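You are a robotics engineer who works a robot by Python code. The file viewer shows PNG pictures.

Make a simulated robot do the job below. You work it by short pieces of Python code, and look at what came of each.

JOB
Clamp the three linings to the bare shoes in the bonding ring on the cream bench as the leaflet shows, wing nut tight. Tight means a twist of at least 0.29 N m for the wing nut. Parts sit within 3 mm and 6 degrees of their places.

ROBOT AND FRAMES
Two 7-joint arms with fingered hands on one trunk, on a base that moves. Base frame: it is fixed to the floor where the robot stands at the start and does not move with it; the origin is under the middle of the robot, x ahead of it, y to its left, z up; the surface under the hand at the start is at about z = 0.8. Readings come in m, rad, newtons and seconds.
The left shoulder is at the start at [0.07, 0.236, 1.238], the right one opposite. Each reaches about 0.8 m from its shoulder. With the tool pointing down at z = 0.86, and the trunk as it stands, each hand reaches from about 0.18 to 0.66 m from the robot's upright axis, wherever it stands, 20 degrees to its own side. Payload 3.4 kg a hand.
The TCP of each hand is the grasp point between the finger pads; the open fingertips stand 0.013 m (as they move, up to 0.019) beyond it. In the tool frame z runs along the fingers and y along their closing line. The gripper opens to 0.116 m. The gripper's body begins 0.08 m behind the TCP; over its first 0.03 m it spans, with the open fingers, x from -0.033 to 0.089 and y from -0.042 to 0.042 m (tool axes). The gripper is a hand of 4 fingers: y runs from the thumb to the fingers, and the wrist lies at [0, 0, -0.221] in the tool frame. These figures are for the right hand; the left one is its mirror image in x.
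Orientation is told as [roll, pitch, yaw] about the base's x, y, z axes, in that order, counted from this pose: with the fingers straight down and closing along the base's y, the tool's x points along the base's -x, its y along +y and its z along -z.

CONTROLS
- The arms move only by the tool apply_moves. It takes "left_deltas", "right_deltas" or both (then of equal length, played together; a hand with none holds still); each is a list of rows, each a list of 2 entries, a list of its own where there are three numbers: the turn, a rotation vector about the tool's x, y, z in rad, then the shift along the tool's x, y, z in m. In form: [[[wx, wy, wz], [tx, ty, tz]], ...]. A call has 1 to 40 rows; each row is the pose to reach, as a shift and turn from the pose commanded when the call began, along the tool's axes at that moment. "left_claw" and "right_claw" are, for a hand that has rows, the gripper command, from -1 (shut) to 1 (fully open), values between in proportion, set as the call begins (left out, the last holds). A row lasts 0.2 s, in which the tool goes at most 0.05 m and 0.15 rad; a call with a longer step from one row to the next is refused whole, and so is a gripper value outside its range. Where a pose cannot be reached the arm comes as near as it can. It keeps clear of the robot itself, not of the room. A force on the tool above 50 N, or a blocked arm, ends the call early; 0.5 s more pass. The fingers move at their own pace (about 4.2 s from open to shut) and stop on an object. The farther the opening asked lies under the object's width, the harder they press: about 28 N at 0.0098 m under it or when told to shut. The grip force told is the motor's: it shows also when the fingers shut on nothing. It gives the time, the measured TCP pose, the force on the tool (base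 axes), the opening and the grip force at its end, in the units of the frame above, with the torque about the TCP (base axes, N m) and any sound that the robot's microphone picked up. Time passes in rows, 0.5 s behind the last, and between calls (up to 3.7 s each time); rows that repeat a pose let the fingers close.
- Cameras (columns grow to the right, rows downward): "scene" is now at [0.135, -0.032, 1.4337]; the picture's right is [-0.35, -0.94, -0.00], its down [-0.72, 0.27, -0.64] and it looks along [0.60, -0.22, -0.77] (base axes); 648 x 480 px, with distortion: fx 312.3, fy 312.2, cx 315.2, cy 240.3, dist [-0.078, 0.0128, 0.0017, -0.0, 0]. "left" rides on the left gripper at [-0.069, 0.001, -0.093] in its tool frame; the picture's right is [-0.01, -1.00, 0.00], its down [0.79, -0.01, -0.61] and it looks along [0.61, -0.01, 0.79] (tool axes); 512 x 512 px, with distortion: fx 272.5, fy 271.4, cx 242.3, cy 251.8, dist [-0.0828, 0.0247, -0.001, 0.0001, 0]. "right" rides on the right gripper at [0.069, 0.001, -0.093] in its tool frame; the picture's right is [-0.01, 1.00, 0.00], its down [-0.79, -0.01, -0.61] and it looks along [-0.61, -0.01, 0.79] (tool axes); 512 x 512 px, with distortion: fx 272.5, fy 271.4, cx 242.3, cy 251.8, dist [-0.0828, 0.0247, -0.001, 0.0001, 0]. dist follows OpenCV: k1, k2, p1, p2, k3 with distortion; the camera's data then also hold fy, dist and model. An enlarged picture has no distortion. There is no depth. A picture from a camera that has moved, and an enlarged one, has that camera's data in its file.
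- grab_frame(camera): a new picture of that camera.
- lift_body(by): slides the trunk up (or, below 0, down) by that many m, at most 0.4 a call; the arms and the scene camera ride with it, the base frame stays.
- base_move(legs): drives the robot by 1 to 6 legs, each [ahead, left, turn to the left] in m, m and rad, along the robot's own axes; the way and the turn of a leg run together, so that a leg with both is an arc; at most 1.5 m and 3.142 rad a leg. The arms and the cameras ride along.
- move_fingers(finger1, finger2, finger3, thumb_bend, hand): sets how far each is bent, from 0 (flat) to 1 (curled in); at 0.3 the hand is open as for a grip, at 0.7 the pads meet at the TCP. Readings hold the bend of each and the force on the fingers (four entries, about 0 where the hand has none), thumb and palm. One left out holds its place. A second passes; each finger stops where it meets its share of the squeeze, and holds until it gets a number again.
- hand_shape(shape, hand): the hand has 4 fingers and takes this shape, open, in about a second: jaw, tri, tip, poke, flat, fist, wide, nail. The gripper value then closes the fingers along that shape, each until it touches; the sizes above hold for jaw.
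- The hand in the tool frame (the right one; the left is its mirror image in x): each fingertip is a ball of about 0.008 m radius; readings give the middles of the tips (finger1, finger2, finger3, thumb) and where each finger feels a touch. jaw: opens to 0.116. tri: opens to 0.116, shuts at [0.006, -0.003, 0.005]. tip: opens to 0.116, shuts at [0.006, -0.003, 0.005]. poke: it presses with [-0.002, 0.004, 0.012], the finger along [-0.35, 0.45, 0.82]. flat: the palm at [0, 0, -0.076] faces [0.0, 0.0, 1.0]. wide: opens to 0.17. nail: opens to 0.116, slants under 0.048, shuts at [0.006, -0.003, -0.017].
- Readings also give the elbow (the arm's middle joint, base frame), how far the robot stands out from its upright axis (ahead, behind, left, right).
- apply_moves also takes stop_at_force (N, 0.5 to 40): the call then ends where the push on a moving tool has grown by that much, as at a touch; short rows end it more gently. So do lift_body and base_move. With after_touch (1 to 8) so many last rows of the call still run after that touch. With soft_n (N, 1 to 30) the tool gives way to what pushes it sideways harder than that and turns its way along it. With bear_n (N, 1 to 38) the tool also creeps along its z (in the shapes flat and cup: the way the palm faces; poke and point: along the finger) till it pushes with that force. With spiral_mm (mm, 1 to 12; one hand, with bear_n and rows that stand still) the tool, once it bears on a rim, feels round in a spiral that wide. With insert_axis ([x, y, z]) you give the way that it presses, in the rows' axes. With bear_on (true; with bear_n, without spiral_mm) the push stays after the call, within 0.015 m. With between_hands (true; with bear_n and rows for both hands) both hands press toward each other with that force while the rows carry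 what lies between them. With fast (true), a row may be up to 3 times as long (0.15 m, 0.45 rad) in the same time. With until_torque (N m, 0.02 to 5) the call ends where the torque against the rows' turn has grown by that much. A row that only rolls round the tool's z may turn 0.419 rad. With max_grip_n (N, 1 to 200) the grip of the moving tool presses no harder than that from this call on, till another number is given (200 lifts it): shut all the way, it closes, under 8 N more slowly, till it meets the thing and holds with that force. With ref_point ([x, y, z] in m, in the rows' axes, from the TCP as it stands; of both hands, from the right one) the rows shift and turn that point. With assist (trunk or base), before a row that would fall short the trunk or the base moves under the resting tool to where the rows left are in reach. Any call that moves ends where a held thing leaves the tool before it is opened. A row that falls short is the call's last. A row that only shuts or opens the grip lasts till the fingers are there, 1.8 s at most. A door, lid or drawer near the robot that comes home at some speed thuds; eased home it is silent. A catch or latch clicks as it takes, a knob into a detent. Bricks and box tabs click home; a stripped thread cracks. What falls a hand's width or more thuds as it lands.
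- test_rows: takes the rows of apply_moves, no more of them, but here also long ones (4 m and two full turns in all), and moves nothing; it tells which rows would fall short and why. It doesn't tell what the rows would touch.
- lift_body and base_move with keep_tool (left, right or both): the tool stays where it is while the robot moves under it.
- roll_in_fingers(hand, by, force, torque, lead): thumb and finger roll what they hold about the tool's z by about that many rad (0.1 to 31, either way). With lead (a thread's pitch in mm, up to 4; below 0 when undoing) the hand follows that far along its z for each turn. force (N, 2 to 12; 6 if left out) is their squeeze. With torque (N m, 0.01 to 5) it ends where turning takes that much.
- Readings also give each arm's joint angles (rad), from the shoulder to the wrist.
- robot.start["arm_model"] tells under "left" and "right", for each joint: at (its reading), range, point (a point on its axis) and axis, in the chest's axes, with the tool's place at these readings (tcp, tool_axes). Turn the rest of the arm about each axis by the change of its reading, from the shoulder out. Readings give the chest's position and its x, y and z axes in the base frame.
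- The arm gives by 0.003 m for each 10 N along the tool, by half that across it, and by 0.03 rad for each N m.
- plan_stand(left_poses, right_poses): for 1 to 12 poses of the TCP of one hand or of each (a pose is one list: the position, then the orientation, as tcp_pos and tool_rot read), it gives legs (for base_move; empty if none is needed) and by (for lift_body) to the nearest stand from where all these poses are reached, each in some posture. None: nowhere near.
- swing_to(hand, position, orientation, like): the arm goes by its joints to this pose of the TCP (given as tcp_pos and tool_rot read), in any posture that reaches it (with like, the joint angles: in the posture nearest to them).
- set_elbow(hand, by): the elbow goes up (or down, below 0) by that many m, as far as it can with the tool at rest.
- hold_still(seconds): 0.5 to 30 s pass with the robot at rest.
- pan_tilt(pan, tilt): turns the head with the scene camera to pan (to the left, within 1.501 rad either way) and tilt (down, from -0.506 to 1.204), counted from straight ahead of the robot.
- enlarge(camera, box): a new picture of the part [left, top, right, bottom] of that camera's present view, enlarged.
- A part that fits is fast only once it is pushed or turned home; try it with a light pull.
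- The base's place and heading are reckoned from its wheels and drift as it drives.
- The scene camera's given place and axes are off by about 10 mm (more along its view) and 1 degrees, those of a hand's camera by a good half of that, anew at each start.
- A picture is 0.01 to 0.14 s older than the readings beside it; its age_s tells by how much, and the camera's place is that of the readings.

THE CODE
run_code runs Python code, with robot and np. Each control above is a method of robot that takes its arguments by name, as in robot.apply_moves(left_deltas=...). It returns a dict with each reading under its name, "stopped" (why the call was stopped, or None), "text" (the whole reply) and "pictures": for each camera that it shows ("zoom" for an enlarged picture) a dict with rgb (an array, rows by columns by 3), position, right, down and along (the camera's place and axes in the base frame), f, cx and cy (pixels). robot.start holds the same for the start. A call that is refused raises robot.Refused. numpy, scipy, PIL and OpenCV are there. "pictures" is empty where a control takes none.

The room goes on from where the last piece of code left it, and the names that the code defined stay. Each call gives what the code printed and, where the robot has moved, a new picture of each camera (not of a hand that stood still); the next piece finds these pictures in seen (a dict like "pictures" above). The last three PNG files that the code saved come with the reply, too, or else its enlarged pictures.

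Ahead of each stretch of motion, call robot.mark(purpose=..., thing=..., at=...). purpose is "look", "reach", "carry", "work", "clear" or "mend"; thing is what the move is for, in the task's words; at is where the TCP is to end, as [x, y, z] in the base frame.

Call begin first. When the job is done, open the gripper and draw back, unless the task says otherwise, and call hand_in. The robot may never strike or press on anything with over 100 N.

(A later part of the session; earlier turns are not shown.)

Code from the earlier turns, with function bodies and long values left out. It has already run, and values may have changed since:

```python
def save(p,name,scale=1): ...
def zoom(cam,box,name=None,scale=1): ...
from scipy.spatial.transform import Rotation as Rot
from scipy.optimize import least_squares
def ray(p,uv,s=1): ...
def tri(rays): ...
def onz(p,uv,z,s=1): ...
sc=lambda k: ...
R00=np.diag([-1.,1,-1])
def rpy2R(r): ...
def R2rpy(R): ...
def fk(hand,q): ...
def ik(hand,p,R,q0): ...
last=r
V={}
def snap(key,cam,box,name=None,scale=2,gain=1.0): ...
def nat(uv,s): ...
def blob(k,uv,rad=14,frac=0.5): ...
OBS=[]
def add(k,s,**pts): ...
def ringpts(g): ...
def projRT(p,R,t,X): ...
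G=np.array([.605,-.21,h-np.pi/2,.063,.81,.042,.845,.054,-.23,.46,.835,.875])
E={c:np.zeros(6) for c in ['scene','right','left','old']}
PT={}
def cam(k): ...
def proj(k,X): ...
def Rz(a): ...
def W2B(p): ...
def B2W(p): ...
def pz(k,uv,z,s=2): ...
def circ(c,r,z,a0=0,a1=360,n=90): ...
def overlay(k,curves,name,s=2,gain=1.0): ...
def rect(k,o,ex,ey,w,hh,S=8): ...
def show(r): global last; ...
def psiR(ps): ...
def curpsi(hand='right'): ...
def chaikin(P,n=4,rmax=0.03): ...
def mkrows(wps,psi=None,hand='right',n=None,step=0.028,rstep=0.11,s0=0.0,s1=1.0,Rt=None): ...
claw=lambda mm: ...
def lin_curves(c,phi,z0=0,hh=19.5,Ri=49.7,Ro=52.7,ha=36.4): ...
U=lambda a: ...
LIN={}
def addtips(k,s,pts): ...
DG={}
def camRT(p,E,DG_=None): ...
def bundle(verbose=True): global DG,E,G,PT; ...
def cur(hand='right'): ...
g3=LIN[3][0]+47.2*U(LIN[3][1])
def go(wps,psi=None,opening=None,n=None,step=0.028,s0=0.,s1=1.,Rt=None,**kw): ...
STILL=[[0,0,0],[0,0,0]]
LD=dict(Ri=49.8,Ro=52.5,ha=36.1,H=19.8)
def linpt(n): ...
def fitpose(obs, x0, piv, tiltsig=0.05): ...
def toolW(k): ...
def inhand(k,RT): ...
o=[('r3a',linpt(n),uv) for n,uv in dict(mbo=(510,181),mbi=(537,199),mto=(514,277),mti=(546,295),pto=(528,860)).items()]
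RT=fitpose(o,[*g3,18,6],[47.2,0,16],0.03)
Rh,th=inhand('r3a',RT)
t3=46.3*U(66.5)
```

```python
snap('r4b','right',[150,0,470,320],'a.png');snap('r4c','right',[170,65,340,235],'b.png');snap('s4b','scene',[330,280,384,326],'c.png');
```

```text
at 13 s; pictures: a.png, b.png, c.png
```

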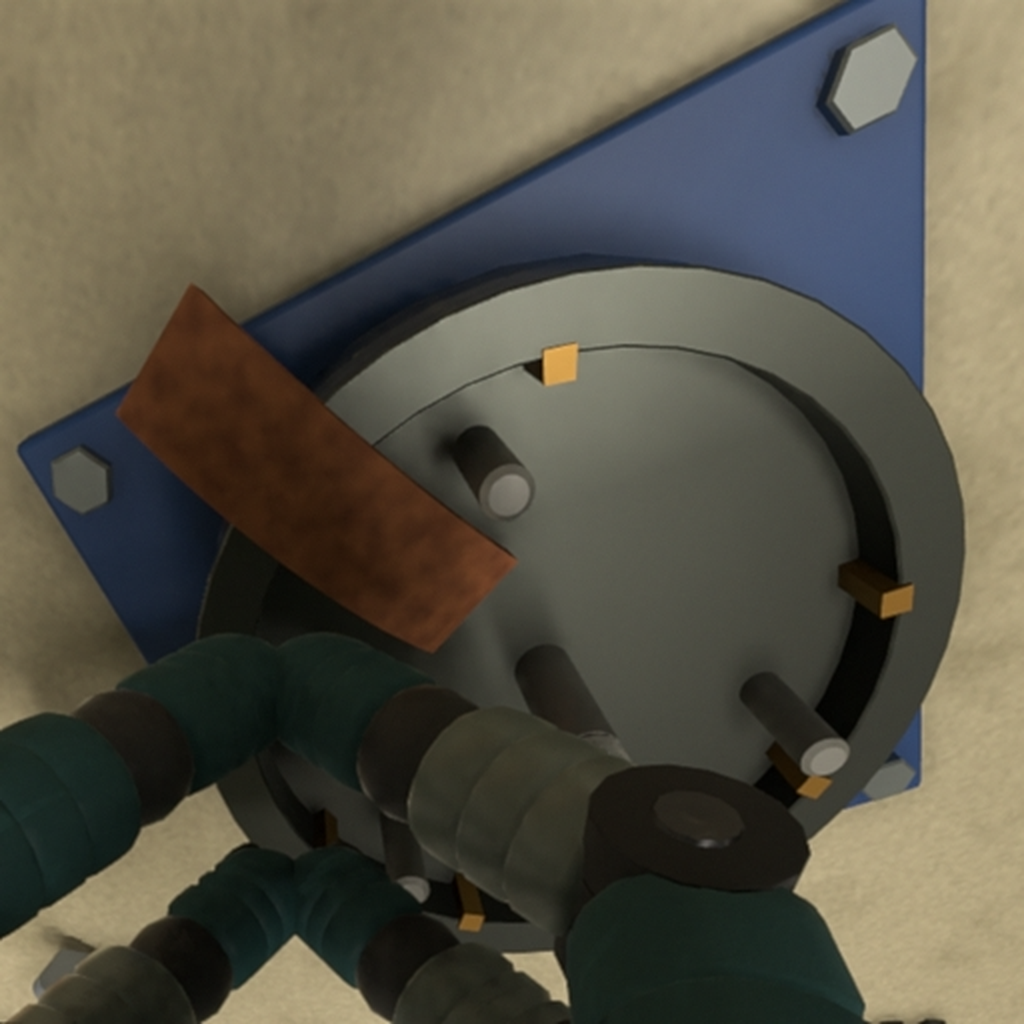

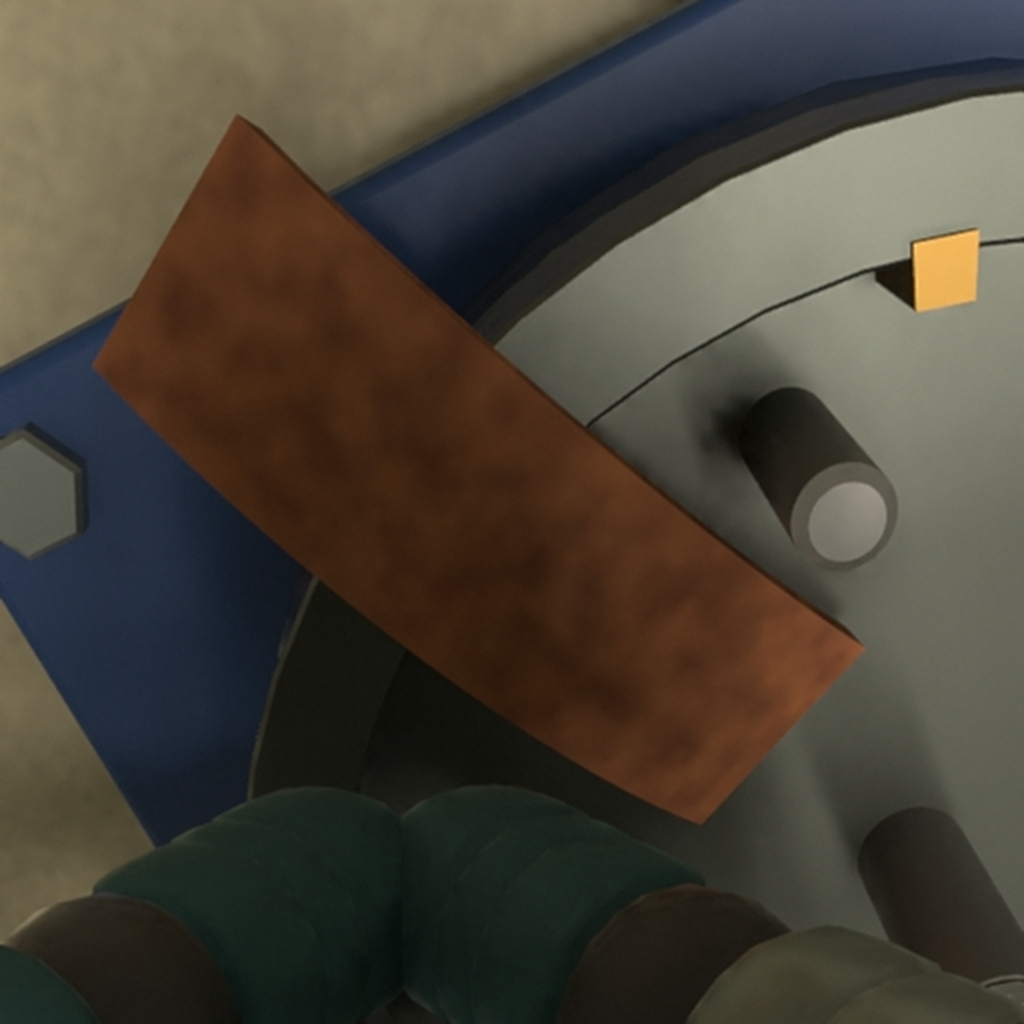

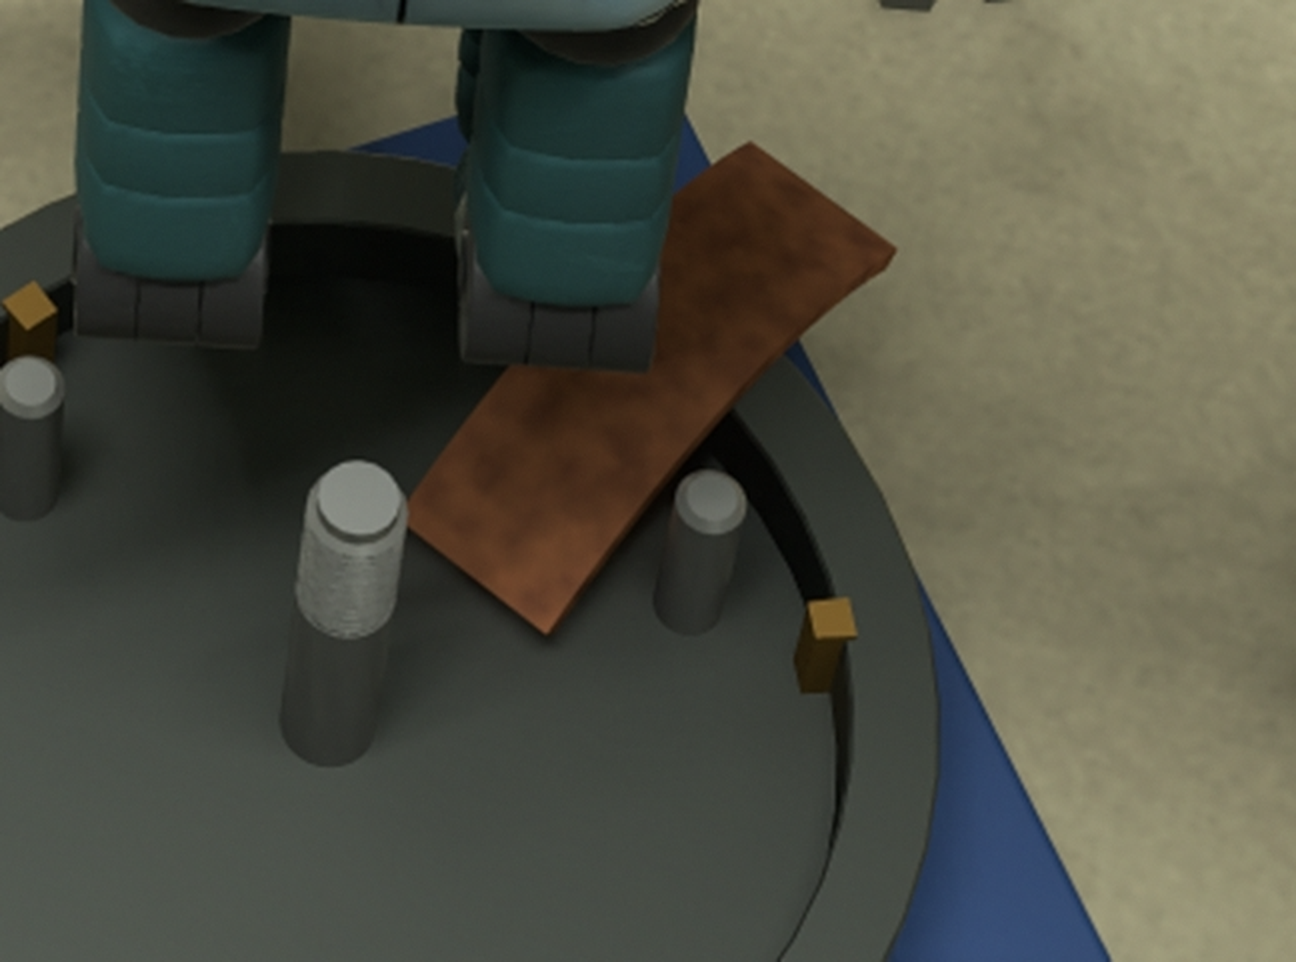

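```python
for k in ['r4a','r4b','r4c']: V[k]['grp']='r4';V[k]['sig']=.8
V['l4a']['grp']='l4';V['s4a']['grp']='s4';V['s4b']['grp']='s4'
add('r4b',2,bFR=(872,78),bBR=(80,482),s1=(560,365),pB=(508,494),s6=(897,600),pC=(826,757),s4=(471,922))
add('r4a',2,bBR=(95,153),pB=(657,172),s4=(607,732),X1=(667,258),X2=(557,378),X3=(143,66))
add('r4c',2,s1=(946,270),pB=(848,521),X1=(865,648),X2=(703,825),X3=(93,365),X4=(237,116))
add('s4a',2,bBL=(280,348),bFL=(465,854),bFR=(1002,664),pA=(489,322),pB=(814,377),pC=(610,615),stud=(646,376),s3=(488,285),s4=(401,402),s5=(544,669),s6=(715,681),s1=(872,434),X1=(738,441),X2=(669,388),X3=(834,207),X4=(903,258))
add('s4b',2,X1=(547,635),X2=(408,527),X3=(752,142),X4=(897,248),stud=(358,497),pB=(711,497),s1=(831,619))
add('l4a',2,bFL=(152,148),bBL=(812,151),pC=(286,432),pA=(673,434),stud=(476,633),s5=(274,331),s6=(214,425),s4=(638,309),s3=(744,394),s1=(430,564),X2=(575,439))
bundle()
for n in ['X1','X2','X3','X4']: print(n,B2W(PT[n]).round(1))
Rt,pt=toolW('r4a')
def intool(k,uv,x):
    o,d=ray(cam(k),uv,2);o=Rt.T@(B2W(o)-pt);d=Rt.T@Rz(-G[2])@d;return (o+d*(x-o[0])/d[0]).round(1)
print('knuckle',intool('l4a',(594,741),-29),intool('l4a',(964,816),-29),'distal joint',intool('l4a',(669,622),-19),intool('l4a',(831,676),-19),'tip',intool('l4a',(725,548),-19),intool('l4a',(780,556),-19),'nail',intool('l4a',(720,504),-19),intool('l4a',(778,519),-19))
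snap('l4b','left',[215,360,300,445],'a.png',gain=1.8);
```

```text
G [ 0.6024 -0.2174 -1.9401  0.0612  0.814   0.0411  0.8461  0.052  -0.231   0.4582  0.8353  0.8724] tipR 0.00786952098066267
scene [-16.8761  -5.6808   4.251   10.9397  -9.6045  -7.6032]
right [ 6.6357 -0.9234  1.6411 -0.1338 -1.5421 -1.1159]
left [-2.0931 10.9302 -8.4104 -4.1663 -1.7902 -2.6471]
old [-0.7095  0.9518 -2.2923  1.6185  0.1428  0.0464]
l0 [ 1.6 -0.7 -0.7  0.5  0.3  0. ]
l1 [-0.7 -0.5  1.2 -0.  -0.1  0.1]
l4 [-1.6 -0.7 -0.3 -0.  -0.4 -0.3]
ol [-0.5 -1.   2.2  0.2 -0.1  0.2]
or [ 0.5 -2.4 -1.3  1.3 -0.4 -0.2]
r0 [-3.3  1.8 -0.5 -0.5 -0.2  0.2]
r1 [ 0.7  2.3  0.1 -0.2  0.7  0.4]
r4 [ 2.2  3.2  0.5 -0.8  0.8 -0.6]
s4 [-0.1  0.3  0.3 -0.  -0.1  0.2]
{'l1a': 0.3, 'l4a': 0.75, 'l_B': 0.82, 'l_L': 0.22, 'l_R': 0.16, 'l_ring': 0.16, 'o_B': 0.51, 'o_L': 0.27, 'o_R': 0.38, 'o_l1': 0.13, 'o_r1': 0.36, 'o_ring': 0.41, 'r1a': 0.52, 'r1b': 0.77, 'r1c': 0.34, 'r4a': 0.88, 'r4b': 0.55, 'r4c': 1.44, 'r_R': 0.29, 'r_ring': 0.19, 's4a': 0.41, 's4b': 0.99, 's_B': 0.24, 's_R': 0.33, 's_ring': 0.26, 'tips': 0.27}
X1 [24.  -0.7 28.1]
X2 [14.9 16.3 27.8]
X3 [68.9 46.3 28.1]
X4 [78.3 28.9 28. ]
knuckle [-29.   35.1 -38.4] [-29.  -34.7 -39.1] distal joint [-19.   15.7 -11.4] [-19.  -16.6 -15. ] tip [-19.    3.6   4.2] [-19.   -7.9   5. ] nail [-19.    4.2  12.5] [-19.   -8.   12.1]
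at 13 s; pictures: a.png
```

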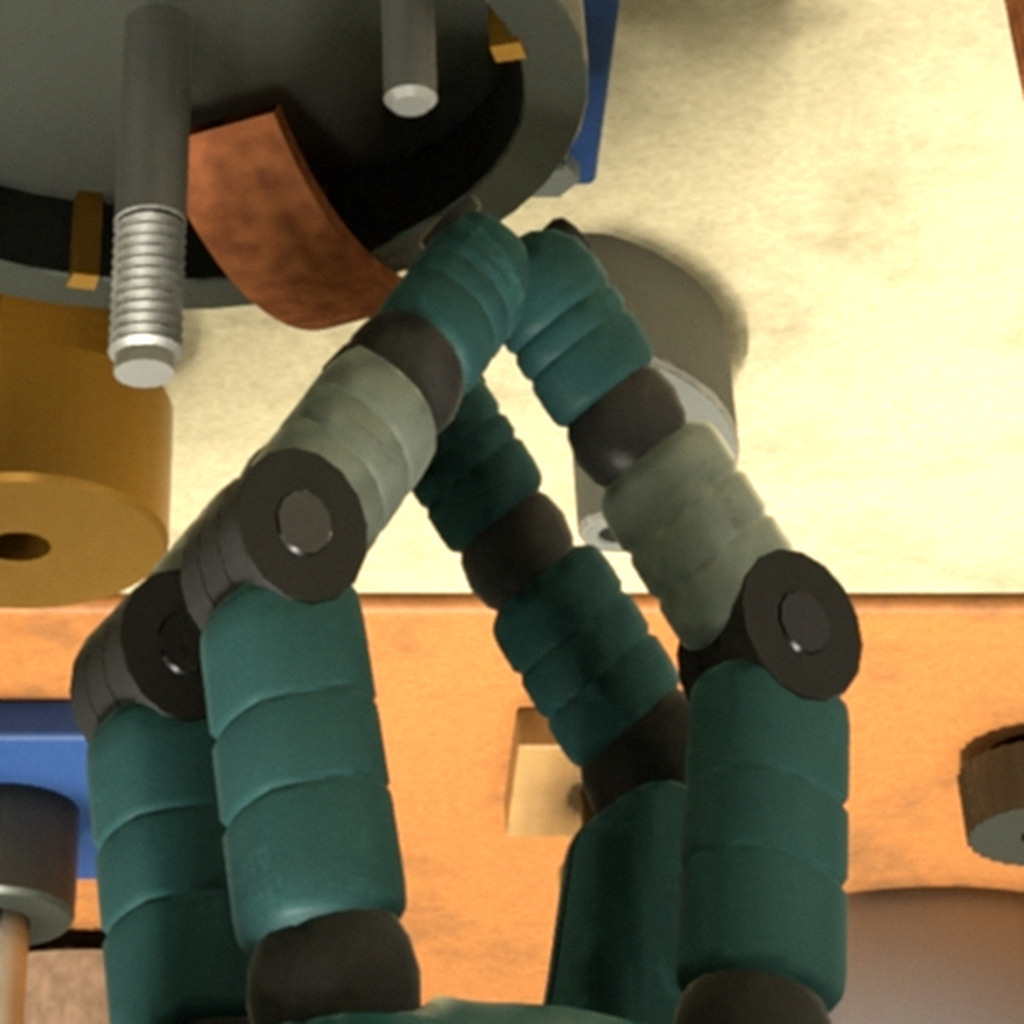

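```python
for n,a,b in [(1,'L1rt','L1lt'),(2,'L2lt','L2rt')]:
    a,b=B2W(PT[a])[:2],B2W(PT[b])[:2];d=b-a;phi=(np.degrees(np.arctan2(d[1],d[0]))-90)%360;LIN[n]=((a+b)/2-41.3*U(phi),phi)
g2=LIN[2][0]+47.2*U(LIN[2][1]);print(g2,LIN[2][1])
def show(r):
    global last;last=r
    print('stopped:',r['stopped'],'| t',r['time'],'| tcpW',B2W(r['right_tcp_pos']).round(1),'rot',r['right_tool_rot'][:2],'psi',round(np.degrees(r['right_tool_rot'][2]-G[2]-np.pi/2)%360,1))
    skip=('left','time','right_tcp_pos','right_tool_rot','trunk','robot x','stands','chest','head','right_elbow','right_shape','right joints allow')
    print(' | '.join(l.replace('right_','') for l in r['text'].split('\n') if not l.startswith(skip)))
robot.mark(purpose='reach',thing='second lining',at=W2B([*g2,20]).tolist())
show(robot.hand_shape(shape='jaw',hand='right'))
go([[18,48,105],[g2[0],g2[1]-5,100],[*g2,48]],LIN[2][1]-180,opening=18,n=16,s0=.25,s1=.9)
snap('r5a','right',[160,130,340,330],'a.png');
```

```text
[ 19.2336 135.9235] 282.55072699321414
stopped: None | t 13.9 | tcpW [17.4 42.2 63.1] rot [-0.002, 0.002] psi 66.1
contact_force: [0.6, 0.2, -0.6] | wrist_torque: [-0.03, 0.01, 0.01] | opening: 0.1155 | grasp_force: 0.0 | bend: [0.33, 0.31, 0.33, 0.3] | finger forces: [0.0, 0.0, 0.0, 0.0, 0.1, 0.1] | fingertips: [[0.0187, 0.0617, 0.006], [-0.0189, 0.064, 0.0057], [-0.0191, -0.0608, 0.0054], [0.0189, -0.0652, 0.0062]] | joint angles: [0.625, 0.787, -0.89, 1.836, -2.187, 1.646, 1.236]
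stopped: None | t 17.6 | tcpW [ 19.9 137.5  47.2] rot [0.002, 0.0] psi 102.5
contact_force: [-0.8, -1.2, 0.0] | wrist_torque: [-0.03, -0.02, 0.0] | opening: 0.0166 | grasp_force: 0.1 | bend: [0.64, 0.64, 0.64, 0.64] | finger forces: [0.0, 0.0, 0.1, 0.0, 0.0, 0.1] | fingertips: [[0.019, 0.0169, 0.0044], [-0.0188, 0.0173, 0.0058], [-0.0189, -0.0171, 0.0055], [0.019, -0.0176, 0.0048]] | joint angles: [0.874, 0.579, -1.019, 1.325, -2.149, 1.539, 0.391]
true W [ 19.9 137.5  47.2] aim [ 19.2 135.9  48. ]
at 18 s; pictures: scene, right, a.png
```

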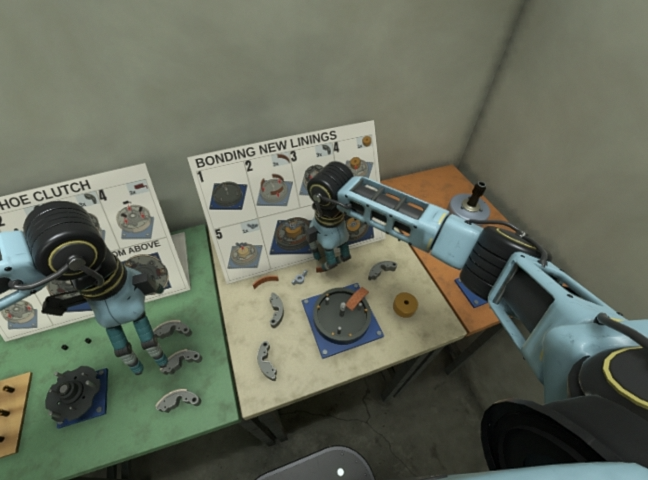

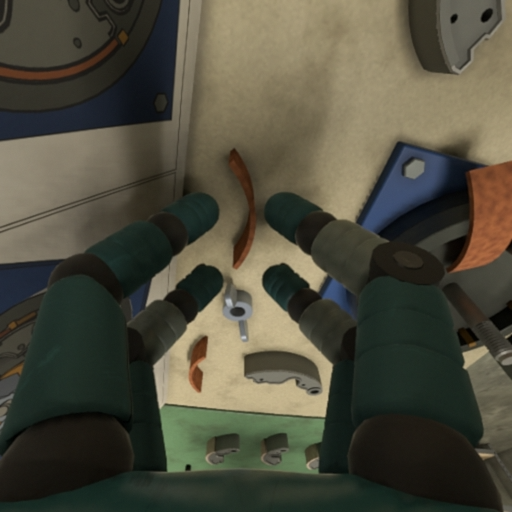

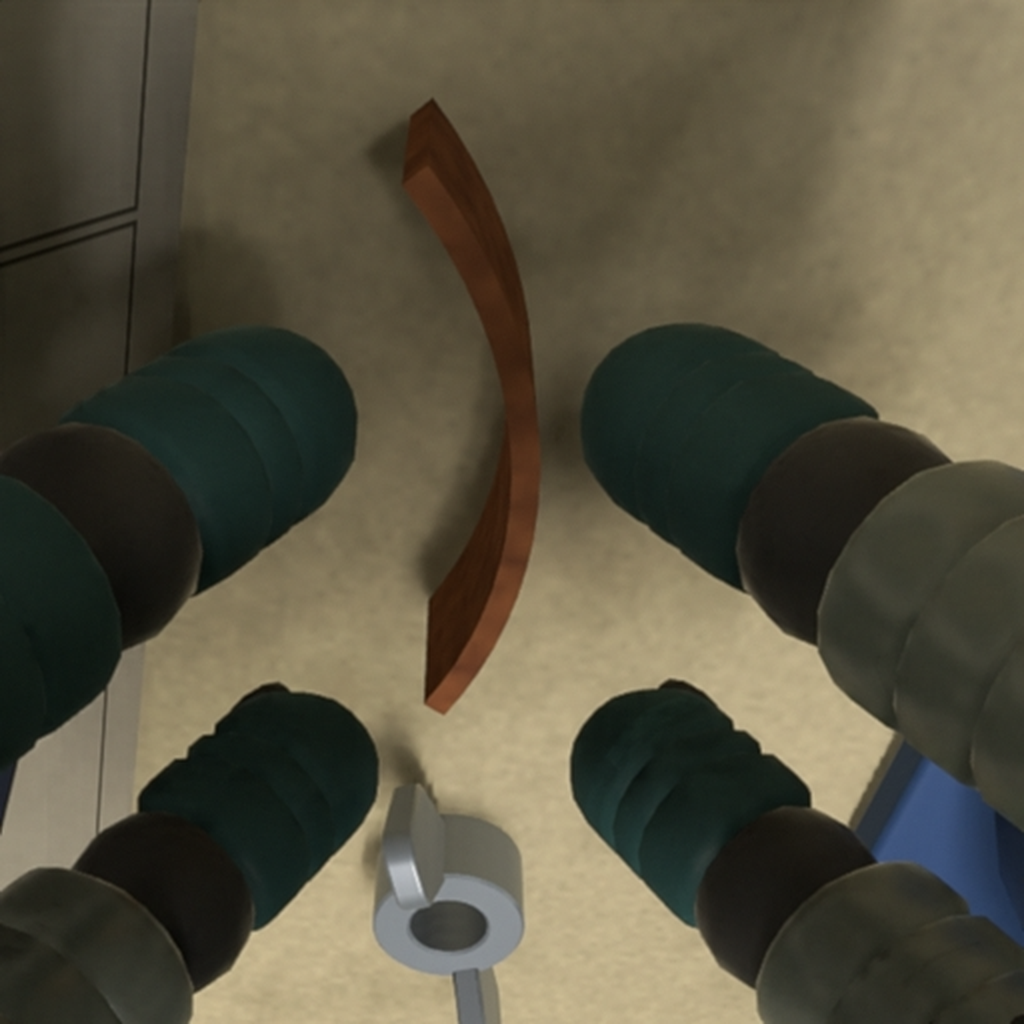

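```python
def linobs(k,**d): return [(k,linpt(n),uv) for n,uv in d.items()]
RT=fitpose(linobs('r5a',pbo=(433,98),pbi=(410,116),pto=(426,162),pti=(402,182),mto=(445,714),mti=(424,704),mbi=(429,601)),[*g2,15,282],[47.4,0,12.3],0.003)
gp=RT[0]@[47.4,0,12.3]+RT[1];yaw=np.degrees(np.arctan2(RT[0][1,0],RT[0][0,0]))%360
go([gp+[0,0,5.3]],yaw-180,n=5)
show(robot.apply_moves(right_deltas=[STILL],right_claw=-1,max_grip_n=5))
snap('r6a','right',[160,130,340,330],'a.png',gain=1.5);
```

```text
fit piv [ 19.6 135.3  15.9] yaw 282.6 tilt deg [-0.1  0.2] rms px 0.42 origin [  9.2 181.5   3.6]
stopped: None | t 19.0 | tcpW [ 19.1 135.4  20.9] rot [0.002, 0.0] psi 102.5
contact_force: [-0.4, 1.1, 0.5] | wrist_torque: [0.02, -0.03, 0.01] | opening: 0.0166 | grasp_force: 0.0 | bend: [0.64, 0.64, 0.64, 0.64] | finger forces: [0.1, 0.0, 0.0, 0.0, 0.1, 0.1] | fingertips: [[0.019, 0.0169, 0.0044], [-0.0188, 0.0173, 0.0058], [-0.0189, -0.0171, 0.0055], [0.019, -0.0176, 0.0048]] | joint angles: [0.846, 0.56, -1.038, 1.274, -2.168, 1.478, 0.375]
true W [ 19.1 135.4  20.9] aim [ 19.6 135.3  21.2]
stopped: None | t 20.3 | tcpW [ 19.2 135.4  20.9] rot [0.002, 0.0] psi 102.5
contact_force: [0.9, -0.3, 0.2] | mean force: [0.1, 0.13, 0.23] | wrist_torque: [0.02, 0.03, -0.01] | opening: 0.0 | grasp_force: 4.8 | bend: [0.69, 0.7, 0.7, 0.7] | finger forces: [4.8, 4.2, 3.9, 0.0, 5.0, 0.0] | fingertips: [[0.0187, 0.0089, 0.005], [-0.0195, 0.0081, 0.0046], [-0.0191, -0.008, 0.005], [0.0193, -0.0063, 0.0048]] | touch: [[0.0171, 0.0035, 0.0054], [-0.0169, 0.002, 0.0054], [-0.0221, -0.0023, 0.0045], [0.0199, -0.0007, 0.0051]] | joint angles: [0.845, 0.562, -1.038, 1.274, -2.169, 1.478, 0.377]
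at 20 s; pictures: scene, right, a.png
```

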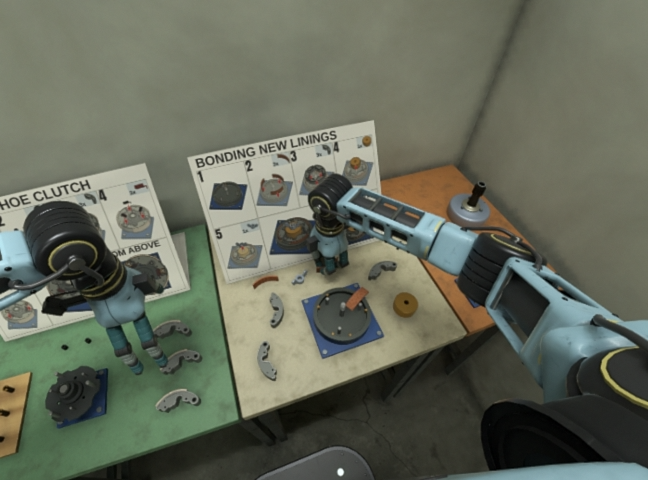

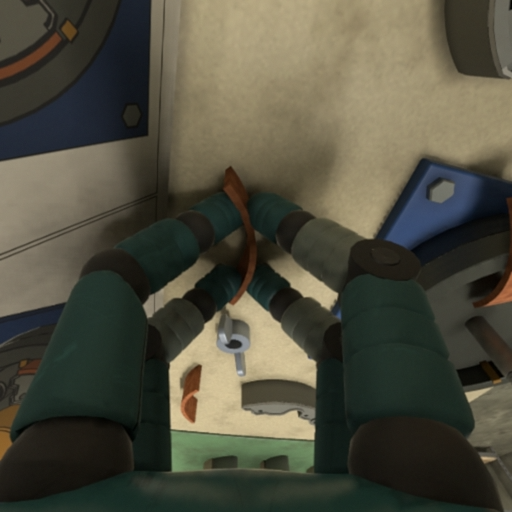

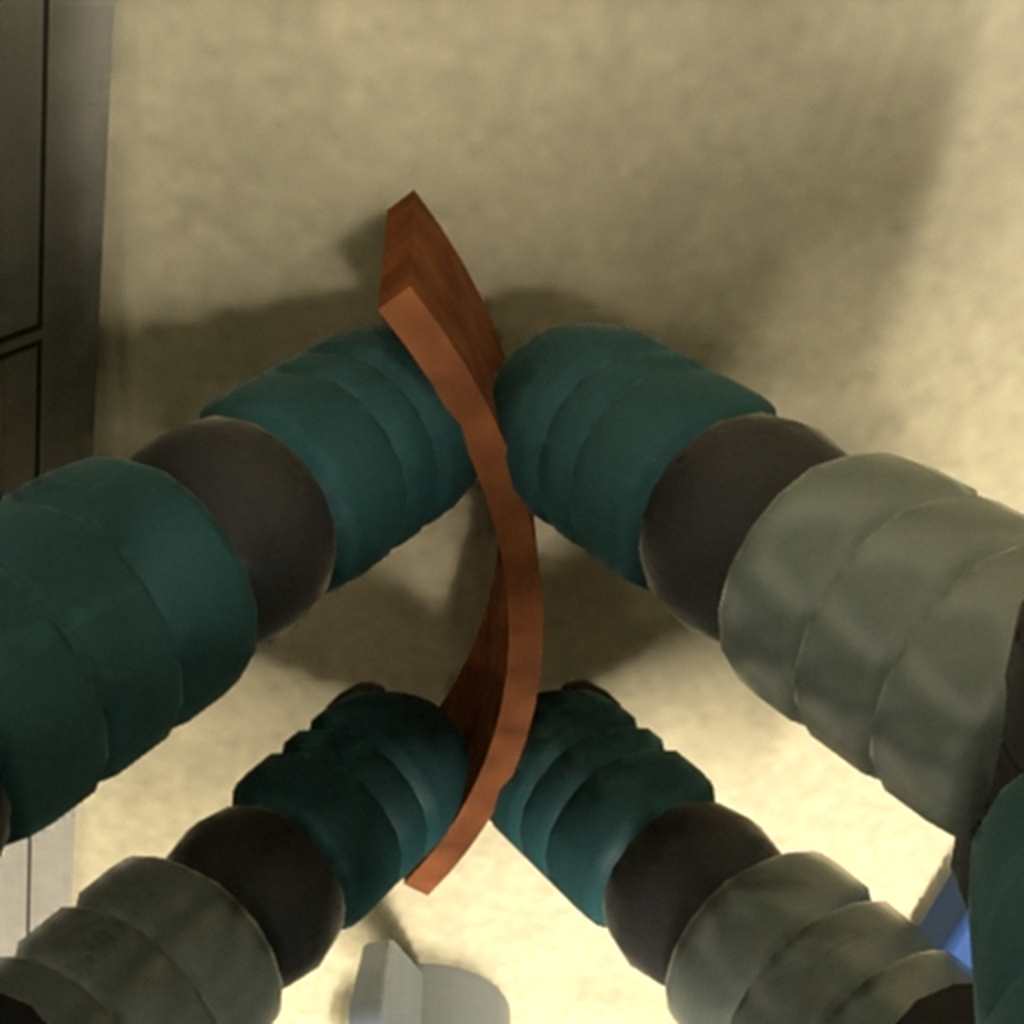

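```python
RT=fitpose(linobs('r6a',pbo=(414,190),pbi=(386,212),pto=(408,286),pti=(378,310),mto=(428,895),mti=(405,883)),[*g2,15,282],[47.4,0,12.3],0.05);Rh,th=inhand('r6a',RT);print(Rh@[47.4,0,12.3]+th,th)
t2=46.5*U(306.5)
robot.mark(purpose='carry',thing='second lining',at=W2B([*t2,48]).tolist())
go([[19,135,33]],n=3)
snap('r7a','right',[160,130,340,330],'a.png',gain=1.5);
```

```text
fit piv [ 21.  134.8  15. ] yaw 282.1 tilt deg [0.8 0.6] rms px 0.42 origin [ 11.  181.3   3.5]
[1.6398 0.9643 5.9134] [  1.8964 -46.6504  17.3514]
stopped: None | t 21.5 | tcpW [ 19.3 135.1  33.6] rot [0.002, 0.0] psi 102.5
contact_force: [0.2, 0.2, 0.0] | wrist_torque: [-0.02, 0.01, 0.01] | opening: 0.0 | grasp_force: 5.0 | bend: [0.69, 0.7, 0.7, 0.7] | finger forces: [5.2, 4.2, 4.0, 0.0, 5.3, 0.0] | fingertips: [[0.0187, 0.0089, 0.005], [-0.0195, 0.0081, 0.0046], [-0.0191, -0.008, 0.005], [0.0193, -0.0063, 0.0048]] | touch: [[0.0167, 0.0033, 0.0052], [-0.0167, 0.0021, 0.0057], [-0.0221, -0.0027, 0.0051], [0.02, -0.0008, 0.0052]] | joint angles: [0.857, 0.578, -1.03, 1.311, -2.157, 1.508, 0.389]
true W [ 19.3 135.1  33.6] aim [ 19 135  33]
at 21 s; pictures: scene, right, a.png
```

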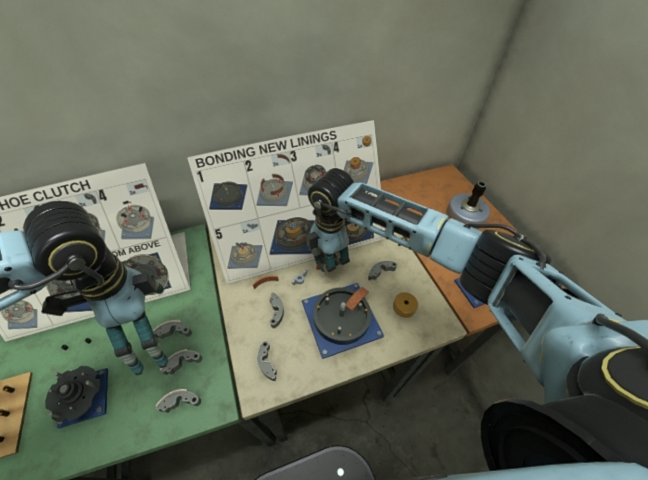

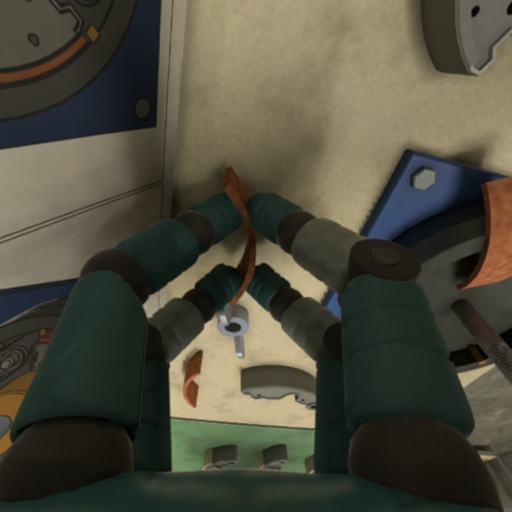

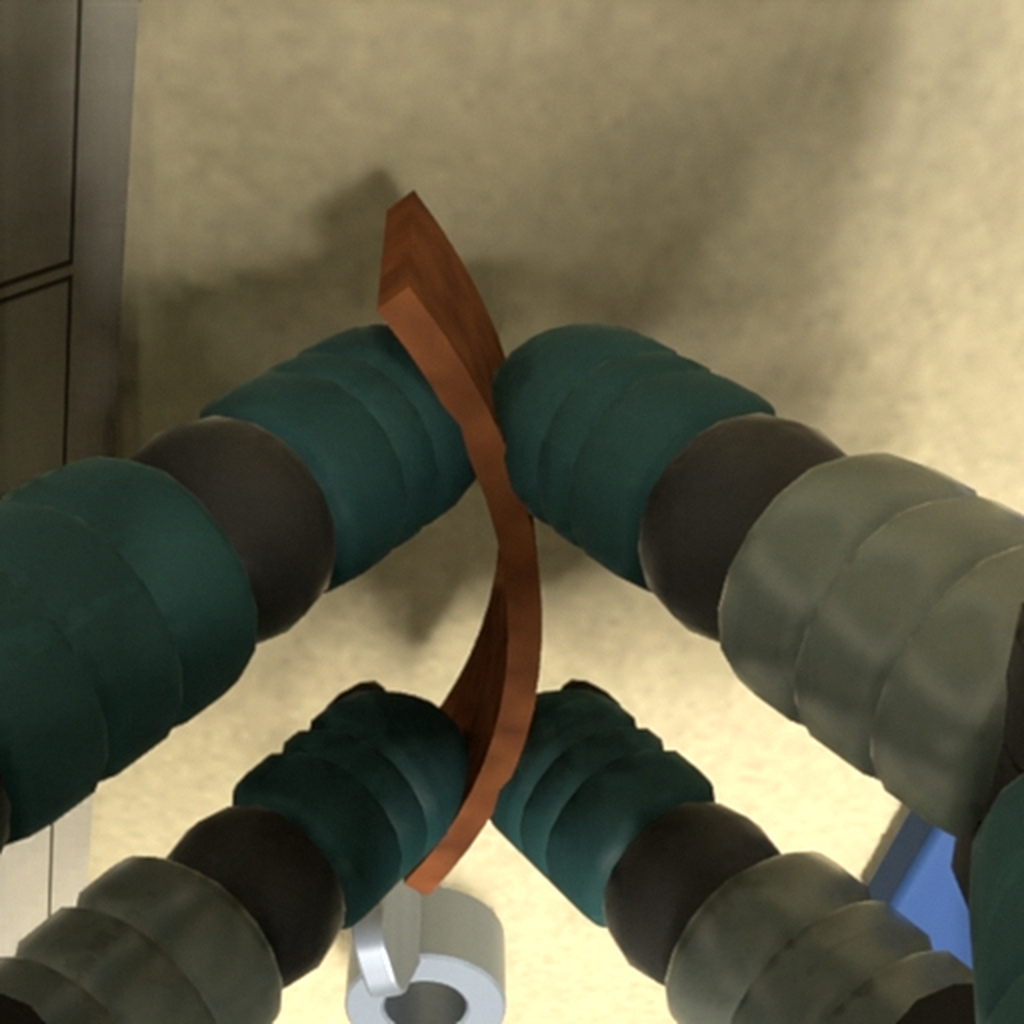

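```python
def target_for(Rh,th,origin,phi):
    # tool pose (vertical) that puts the held part's origin at origin (W) with its x axis at phi
    ax=Rh[:,0];ps=phi-np.degrees(np.arctan2(*(Rz(np.pi/2)@R00@ax)[1::-1]))
    Rw=Rz(np.pi/2+np.radians(ps))@R00
    return np.array(origin)-Rw@th,ps
pb=Rh@[47.4,0,0]+th
p,ps=target_for(Rh,pb,[*(46.9*U(306.5)),41],306.5);ps%=360;print(p,ps)
go([[19,130,106],[p[0],p[1],106],p],ps,s0=.2,s1=.85)
snap('r8a','right',[150,130,350,330],'a.png',gain=1.3);snap('r8b','right',[0,20,360,380],'b.png',gain=1.3);snap('l8a','left',[170,318,280,428],'c.png',gain=1.5);
```

```text
[ 26.208  -38.0434  59.2111] 126.9111411827505
stopped: None | t 24.1 | tcpW [ 26.2 -39.3  55.7] rot [-0.005, 0.001] psi 127.0
contact_force: [-0.3, -0.2, 1.2] | wrist_torque: [0.01, -0.01, 0.0] | opening: 0.0 | grasp_force: 4.8 | bend: [0.69, 0.7, 0.7, 0.7] | finger forces: [5.1, 4.3, 3.9, 0.1, 5.3, 0.0] | fingertips: [[0.0187, 0.0089, 0.005], [-0.0195, 0.0081, 0.0046], [-0.0191, -0.008, 0.005], [0.0193, -0.0063, 0.0048]] | touch: [[0.0169, 0.0026, 0.0048], [-0.0166, 0.0017, 0.0048], [-0.0217, -0.0034, 0.0051], [0.02, -0.0003, 0.0048]] | joint angles: [0.595, 1.052, -1.065, 2.149, -2.145, 1.491, 0.372]
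true W [ 26.2 -39.3  55.7] aim [ 26.2 -38.   59.2]
at 24 s; pictures: scene, right, a.png, b.png, c.png
```

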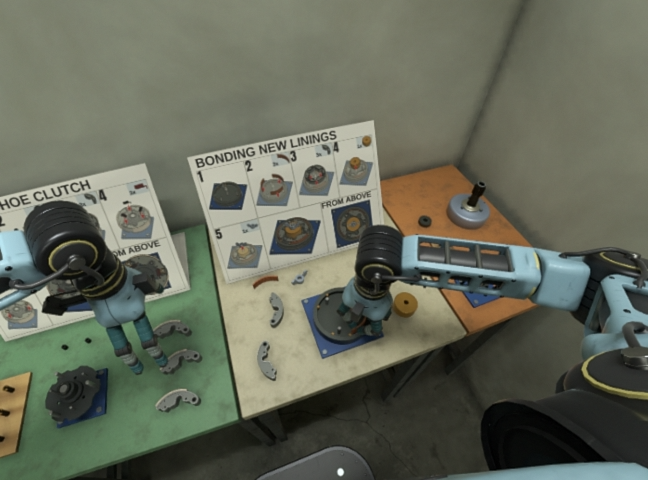

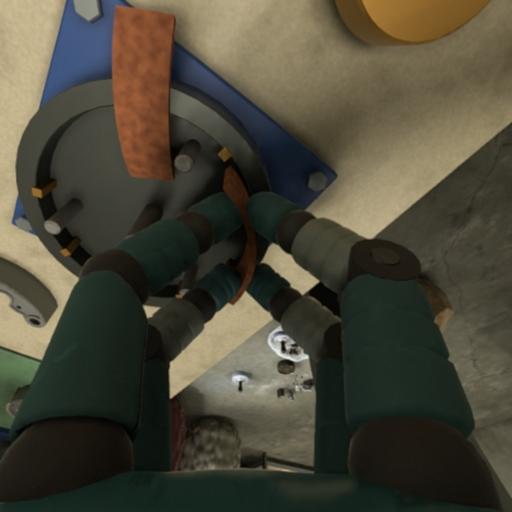

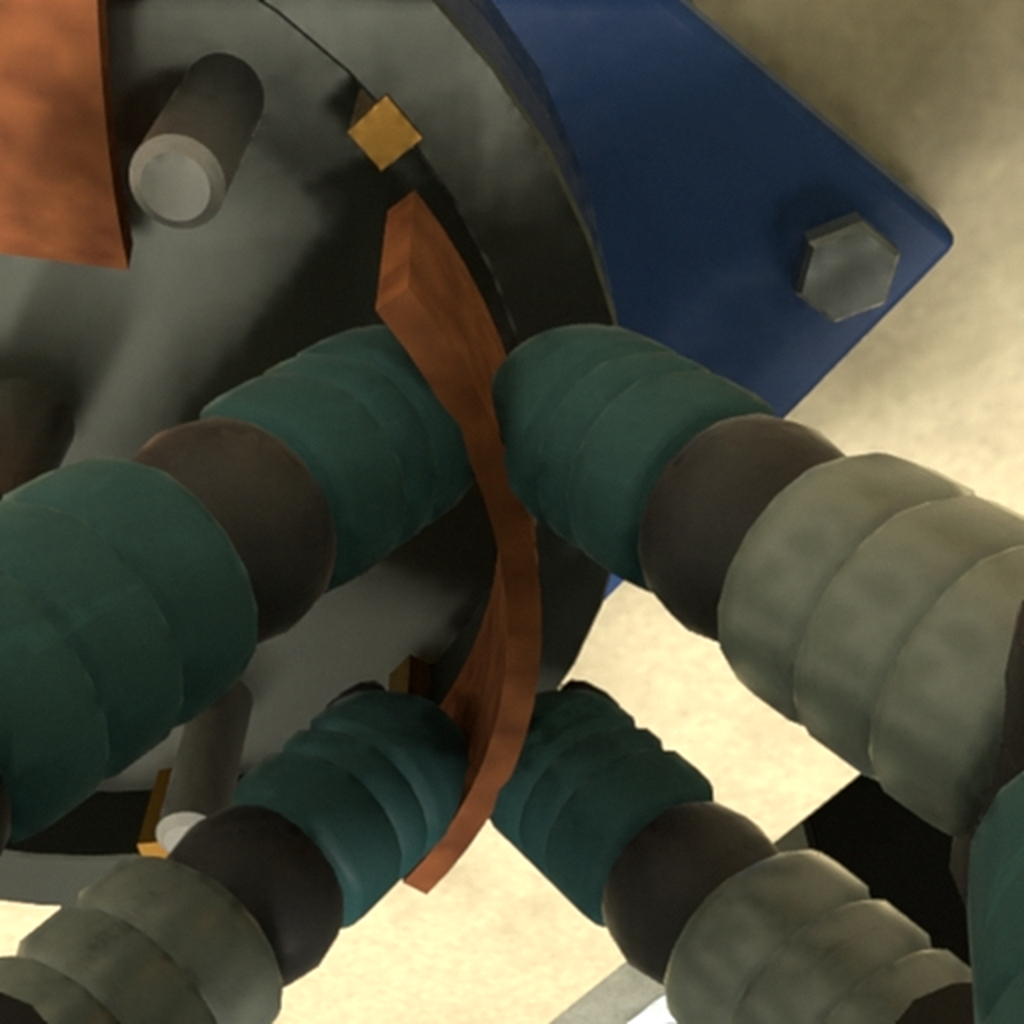

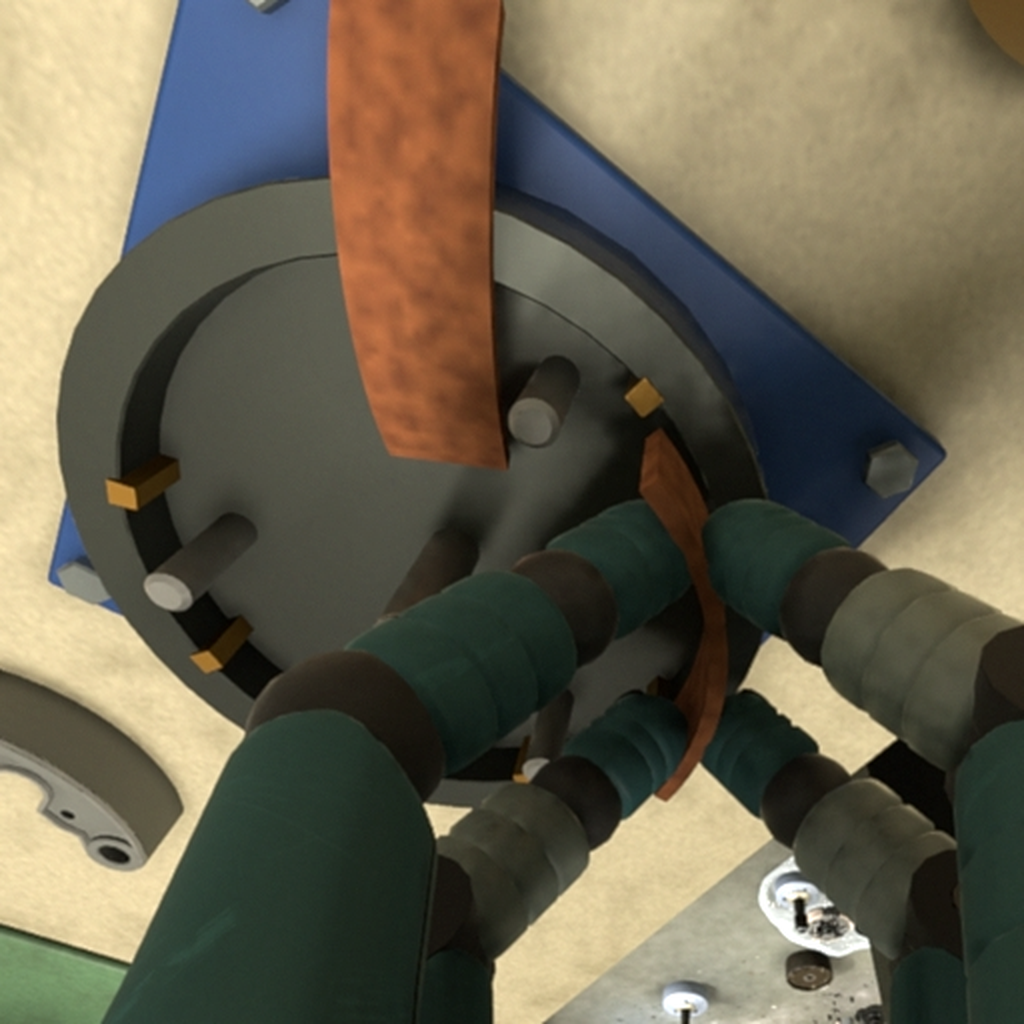

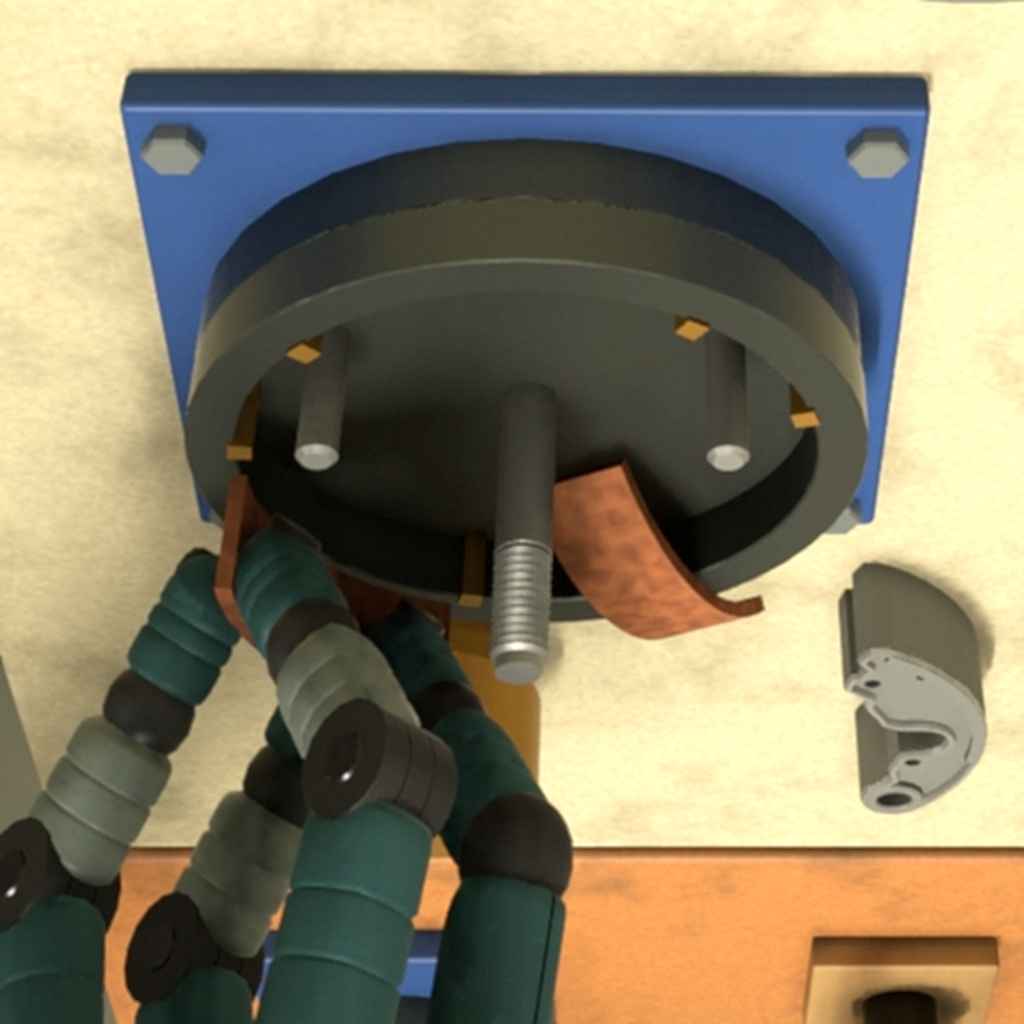

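```python
def locate(g,views,sig=.8):
    for k in views: V[k]['grp']=g;V[k]['sig']=sig
    pts={**PT,**ringpts(G)};ob=[(k,pts[n],q) for k,n,q in OBS if k in views and n in pts]
    def f(d): return np.r_[np.concatenate([(projRT(V[k],*camRT(V[k],E,{g:d}),X)[0]-q)/sig for k,X,q in ob]),d/np.r_[[.005]*3,[.0015]*3]]
    s=least_squares(f,np.zeros(6),x_scale=.001);DG[g]=s.x
    print(g,(s.x*1000).round(1),'res',(s.fun[:-6]*sig).round(1))
    return s.x.copy()
add('r8a',2,s1=(385,133),pB=(176,184),bFR=(852,271))
add('r8b',2,s3=(123,494),pA=(166,593),s4=(206,663),s1=(644,397),bFR=(893,471),sh2h=(114,853))
add('l8a',2,bFL=(173,157),bBL=(878,160),pC=(317,459),pA=(729,460),stud=(518,672),s5=(304,353),s6=(239,452),s4=(692,328),s3=(805,419),s1=(470,600))
OFF=locate('r8',['r8a','r8b']);locate('l8',['l8a'],.5)
RT=fitpose(linobs('r8a',pbo=(415,190),pbi=(386,212),pto=(408,286),pti=(377,310),mto=(428,893),mti=(405,882))+linobs('l8a',mbo=(231,477),mbi=(247,475),mto=(215,591),mti=(232,590)),[26,-38,50,306],[47.4,0,0],0.05)
def report(RT):
    for n in ['mbo','pbo']:
        q=RT[0]@linpt(n)+RT[1];print(n,'r',np.hypot(*q[:2]).round(1),'ang',(np.degrees(np.arctan2(q[1],q[0]))%360).round(1),'z',q[2].round(1))
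    q=RT[0]@[52.5,0,0]+RT[1];print('apex r',np.hypot(*q[:2]).round(1),'tcp',B2W(cur()[0]).round(1))
report(RT)
```

```text
r8 [ 4.6 -3.  -0.8 -0.   0.4 -0.9] res [ 0.5 -0.7 -0.3  0.  -0.6  0.3 -0.1 -0.2 -0.2  0.6  0.4 -0.2  0.7  0.1 -0.3  0.3  0.2  0.3]
l8 [-2.  -2.1  0.5 -0.2  0.3  0.2] res [ 0.3  0.  -0.3 -0.3 -0.5  0.   0.1  1.4  0.1  0.1  0.1 -0.2  0.3 -0.   0.  -0.4  0.  -0.4 -0.  -0.2]
fit piv [ 26.9 -38.5  38.2] yaw 306.5 tilt deg [0.7 1.3] rms px 0.61 origin [-1.3 -0.4 39.3]
mbo r 52.9 ang 269.0 z 38.7
pbo r 51.4 ang 341.7 z 38.0
apex r 52.1 tcp [ 25.8 -39.4  54.8]
at 24 s; pictures: none, as the robot has not moved
```

```python
def relrows(ds,dpsi=0,tilt=(0,0)):
    R=cur()[1];rv=R.T@Rz(G[2])@np.radians([tilt[0],tilt[1],dpsi])
    return [[rv.tolist(),(R.T@Rz(G[2])@np.array(d,float)/1000).tolist()] for d in ds]
show(robot.apply_moves(right_deltas=relrows([[1.2,1.1,-.5],[1.2,1.1,-2.5],[1.2,1.1,-4.7],[1.2,1.1,-7]]),stop_at_force=3))
snap('r9a','right',[150,130,350,330],'a.png',gain=1.6);snap('l9a','left',[170,318,280,428],'c.png',gain=1.5);
```

```text
stopped: None | t 25.3 | tcpW [ 26.6 -36.4  50.7] rot [-0.006, 0.0] psi 126.9
contact_force: [0.5, 0.0, 0.0] | wrist_torque: [0.02, -0.02, -0.01] | opening: 0.0 | grasp_force: 4.9 | bend: [0.69, 0.7, 0.7, 0.7] | finger forces: [5.2, 4.2, 3.9, 0.0, 5.3, 0.0] | fingertips: [[0.0187, 0.0089, 0.005], [-0.0195, 0.0081, 0.0046], [-0.0191, -0.008, 0.005], [0.0193, -0.0063, 0.0048]] | touch: [[0.0171, 0.0034, 0.0041], [-0.0167, 0.0019, 0.0045], [-0.0215, -0.0029, 0.0053], [0.0212, 0.0, 0.0056]] | joint angles: [0.59, 1.045, -1.068, 2.133, -2.155, 1.48, 0.365]
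at 25 s; pictures: scene, right, a.png, c.png
```

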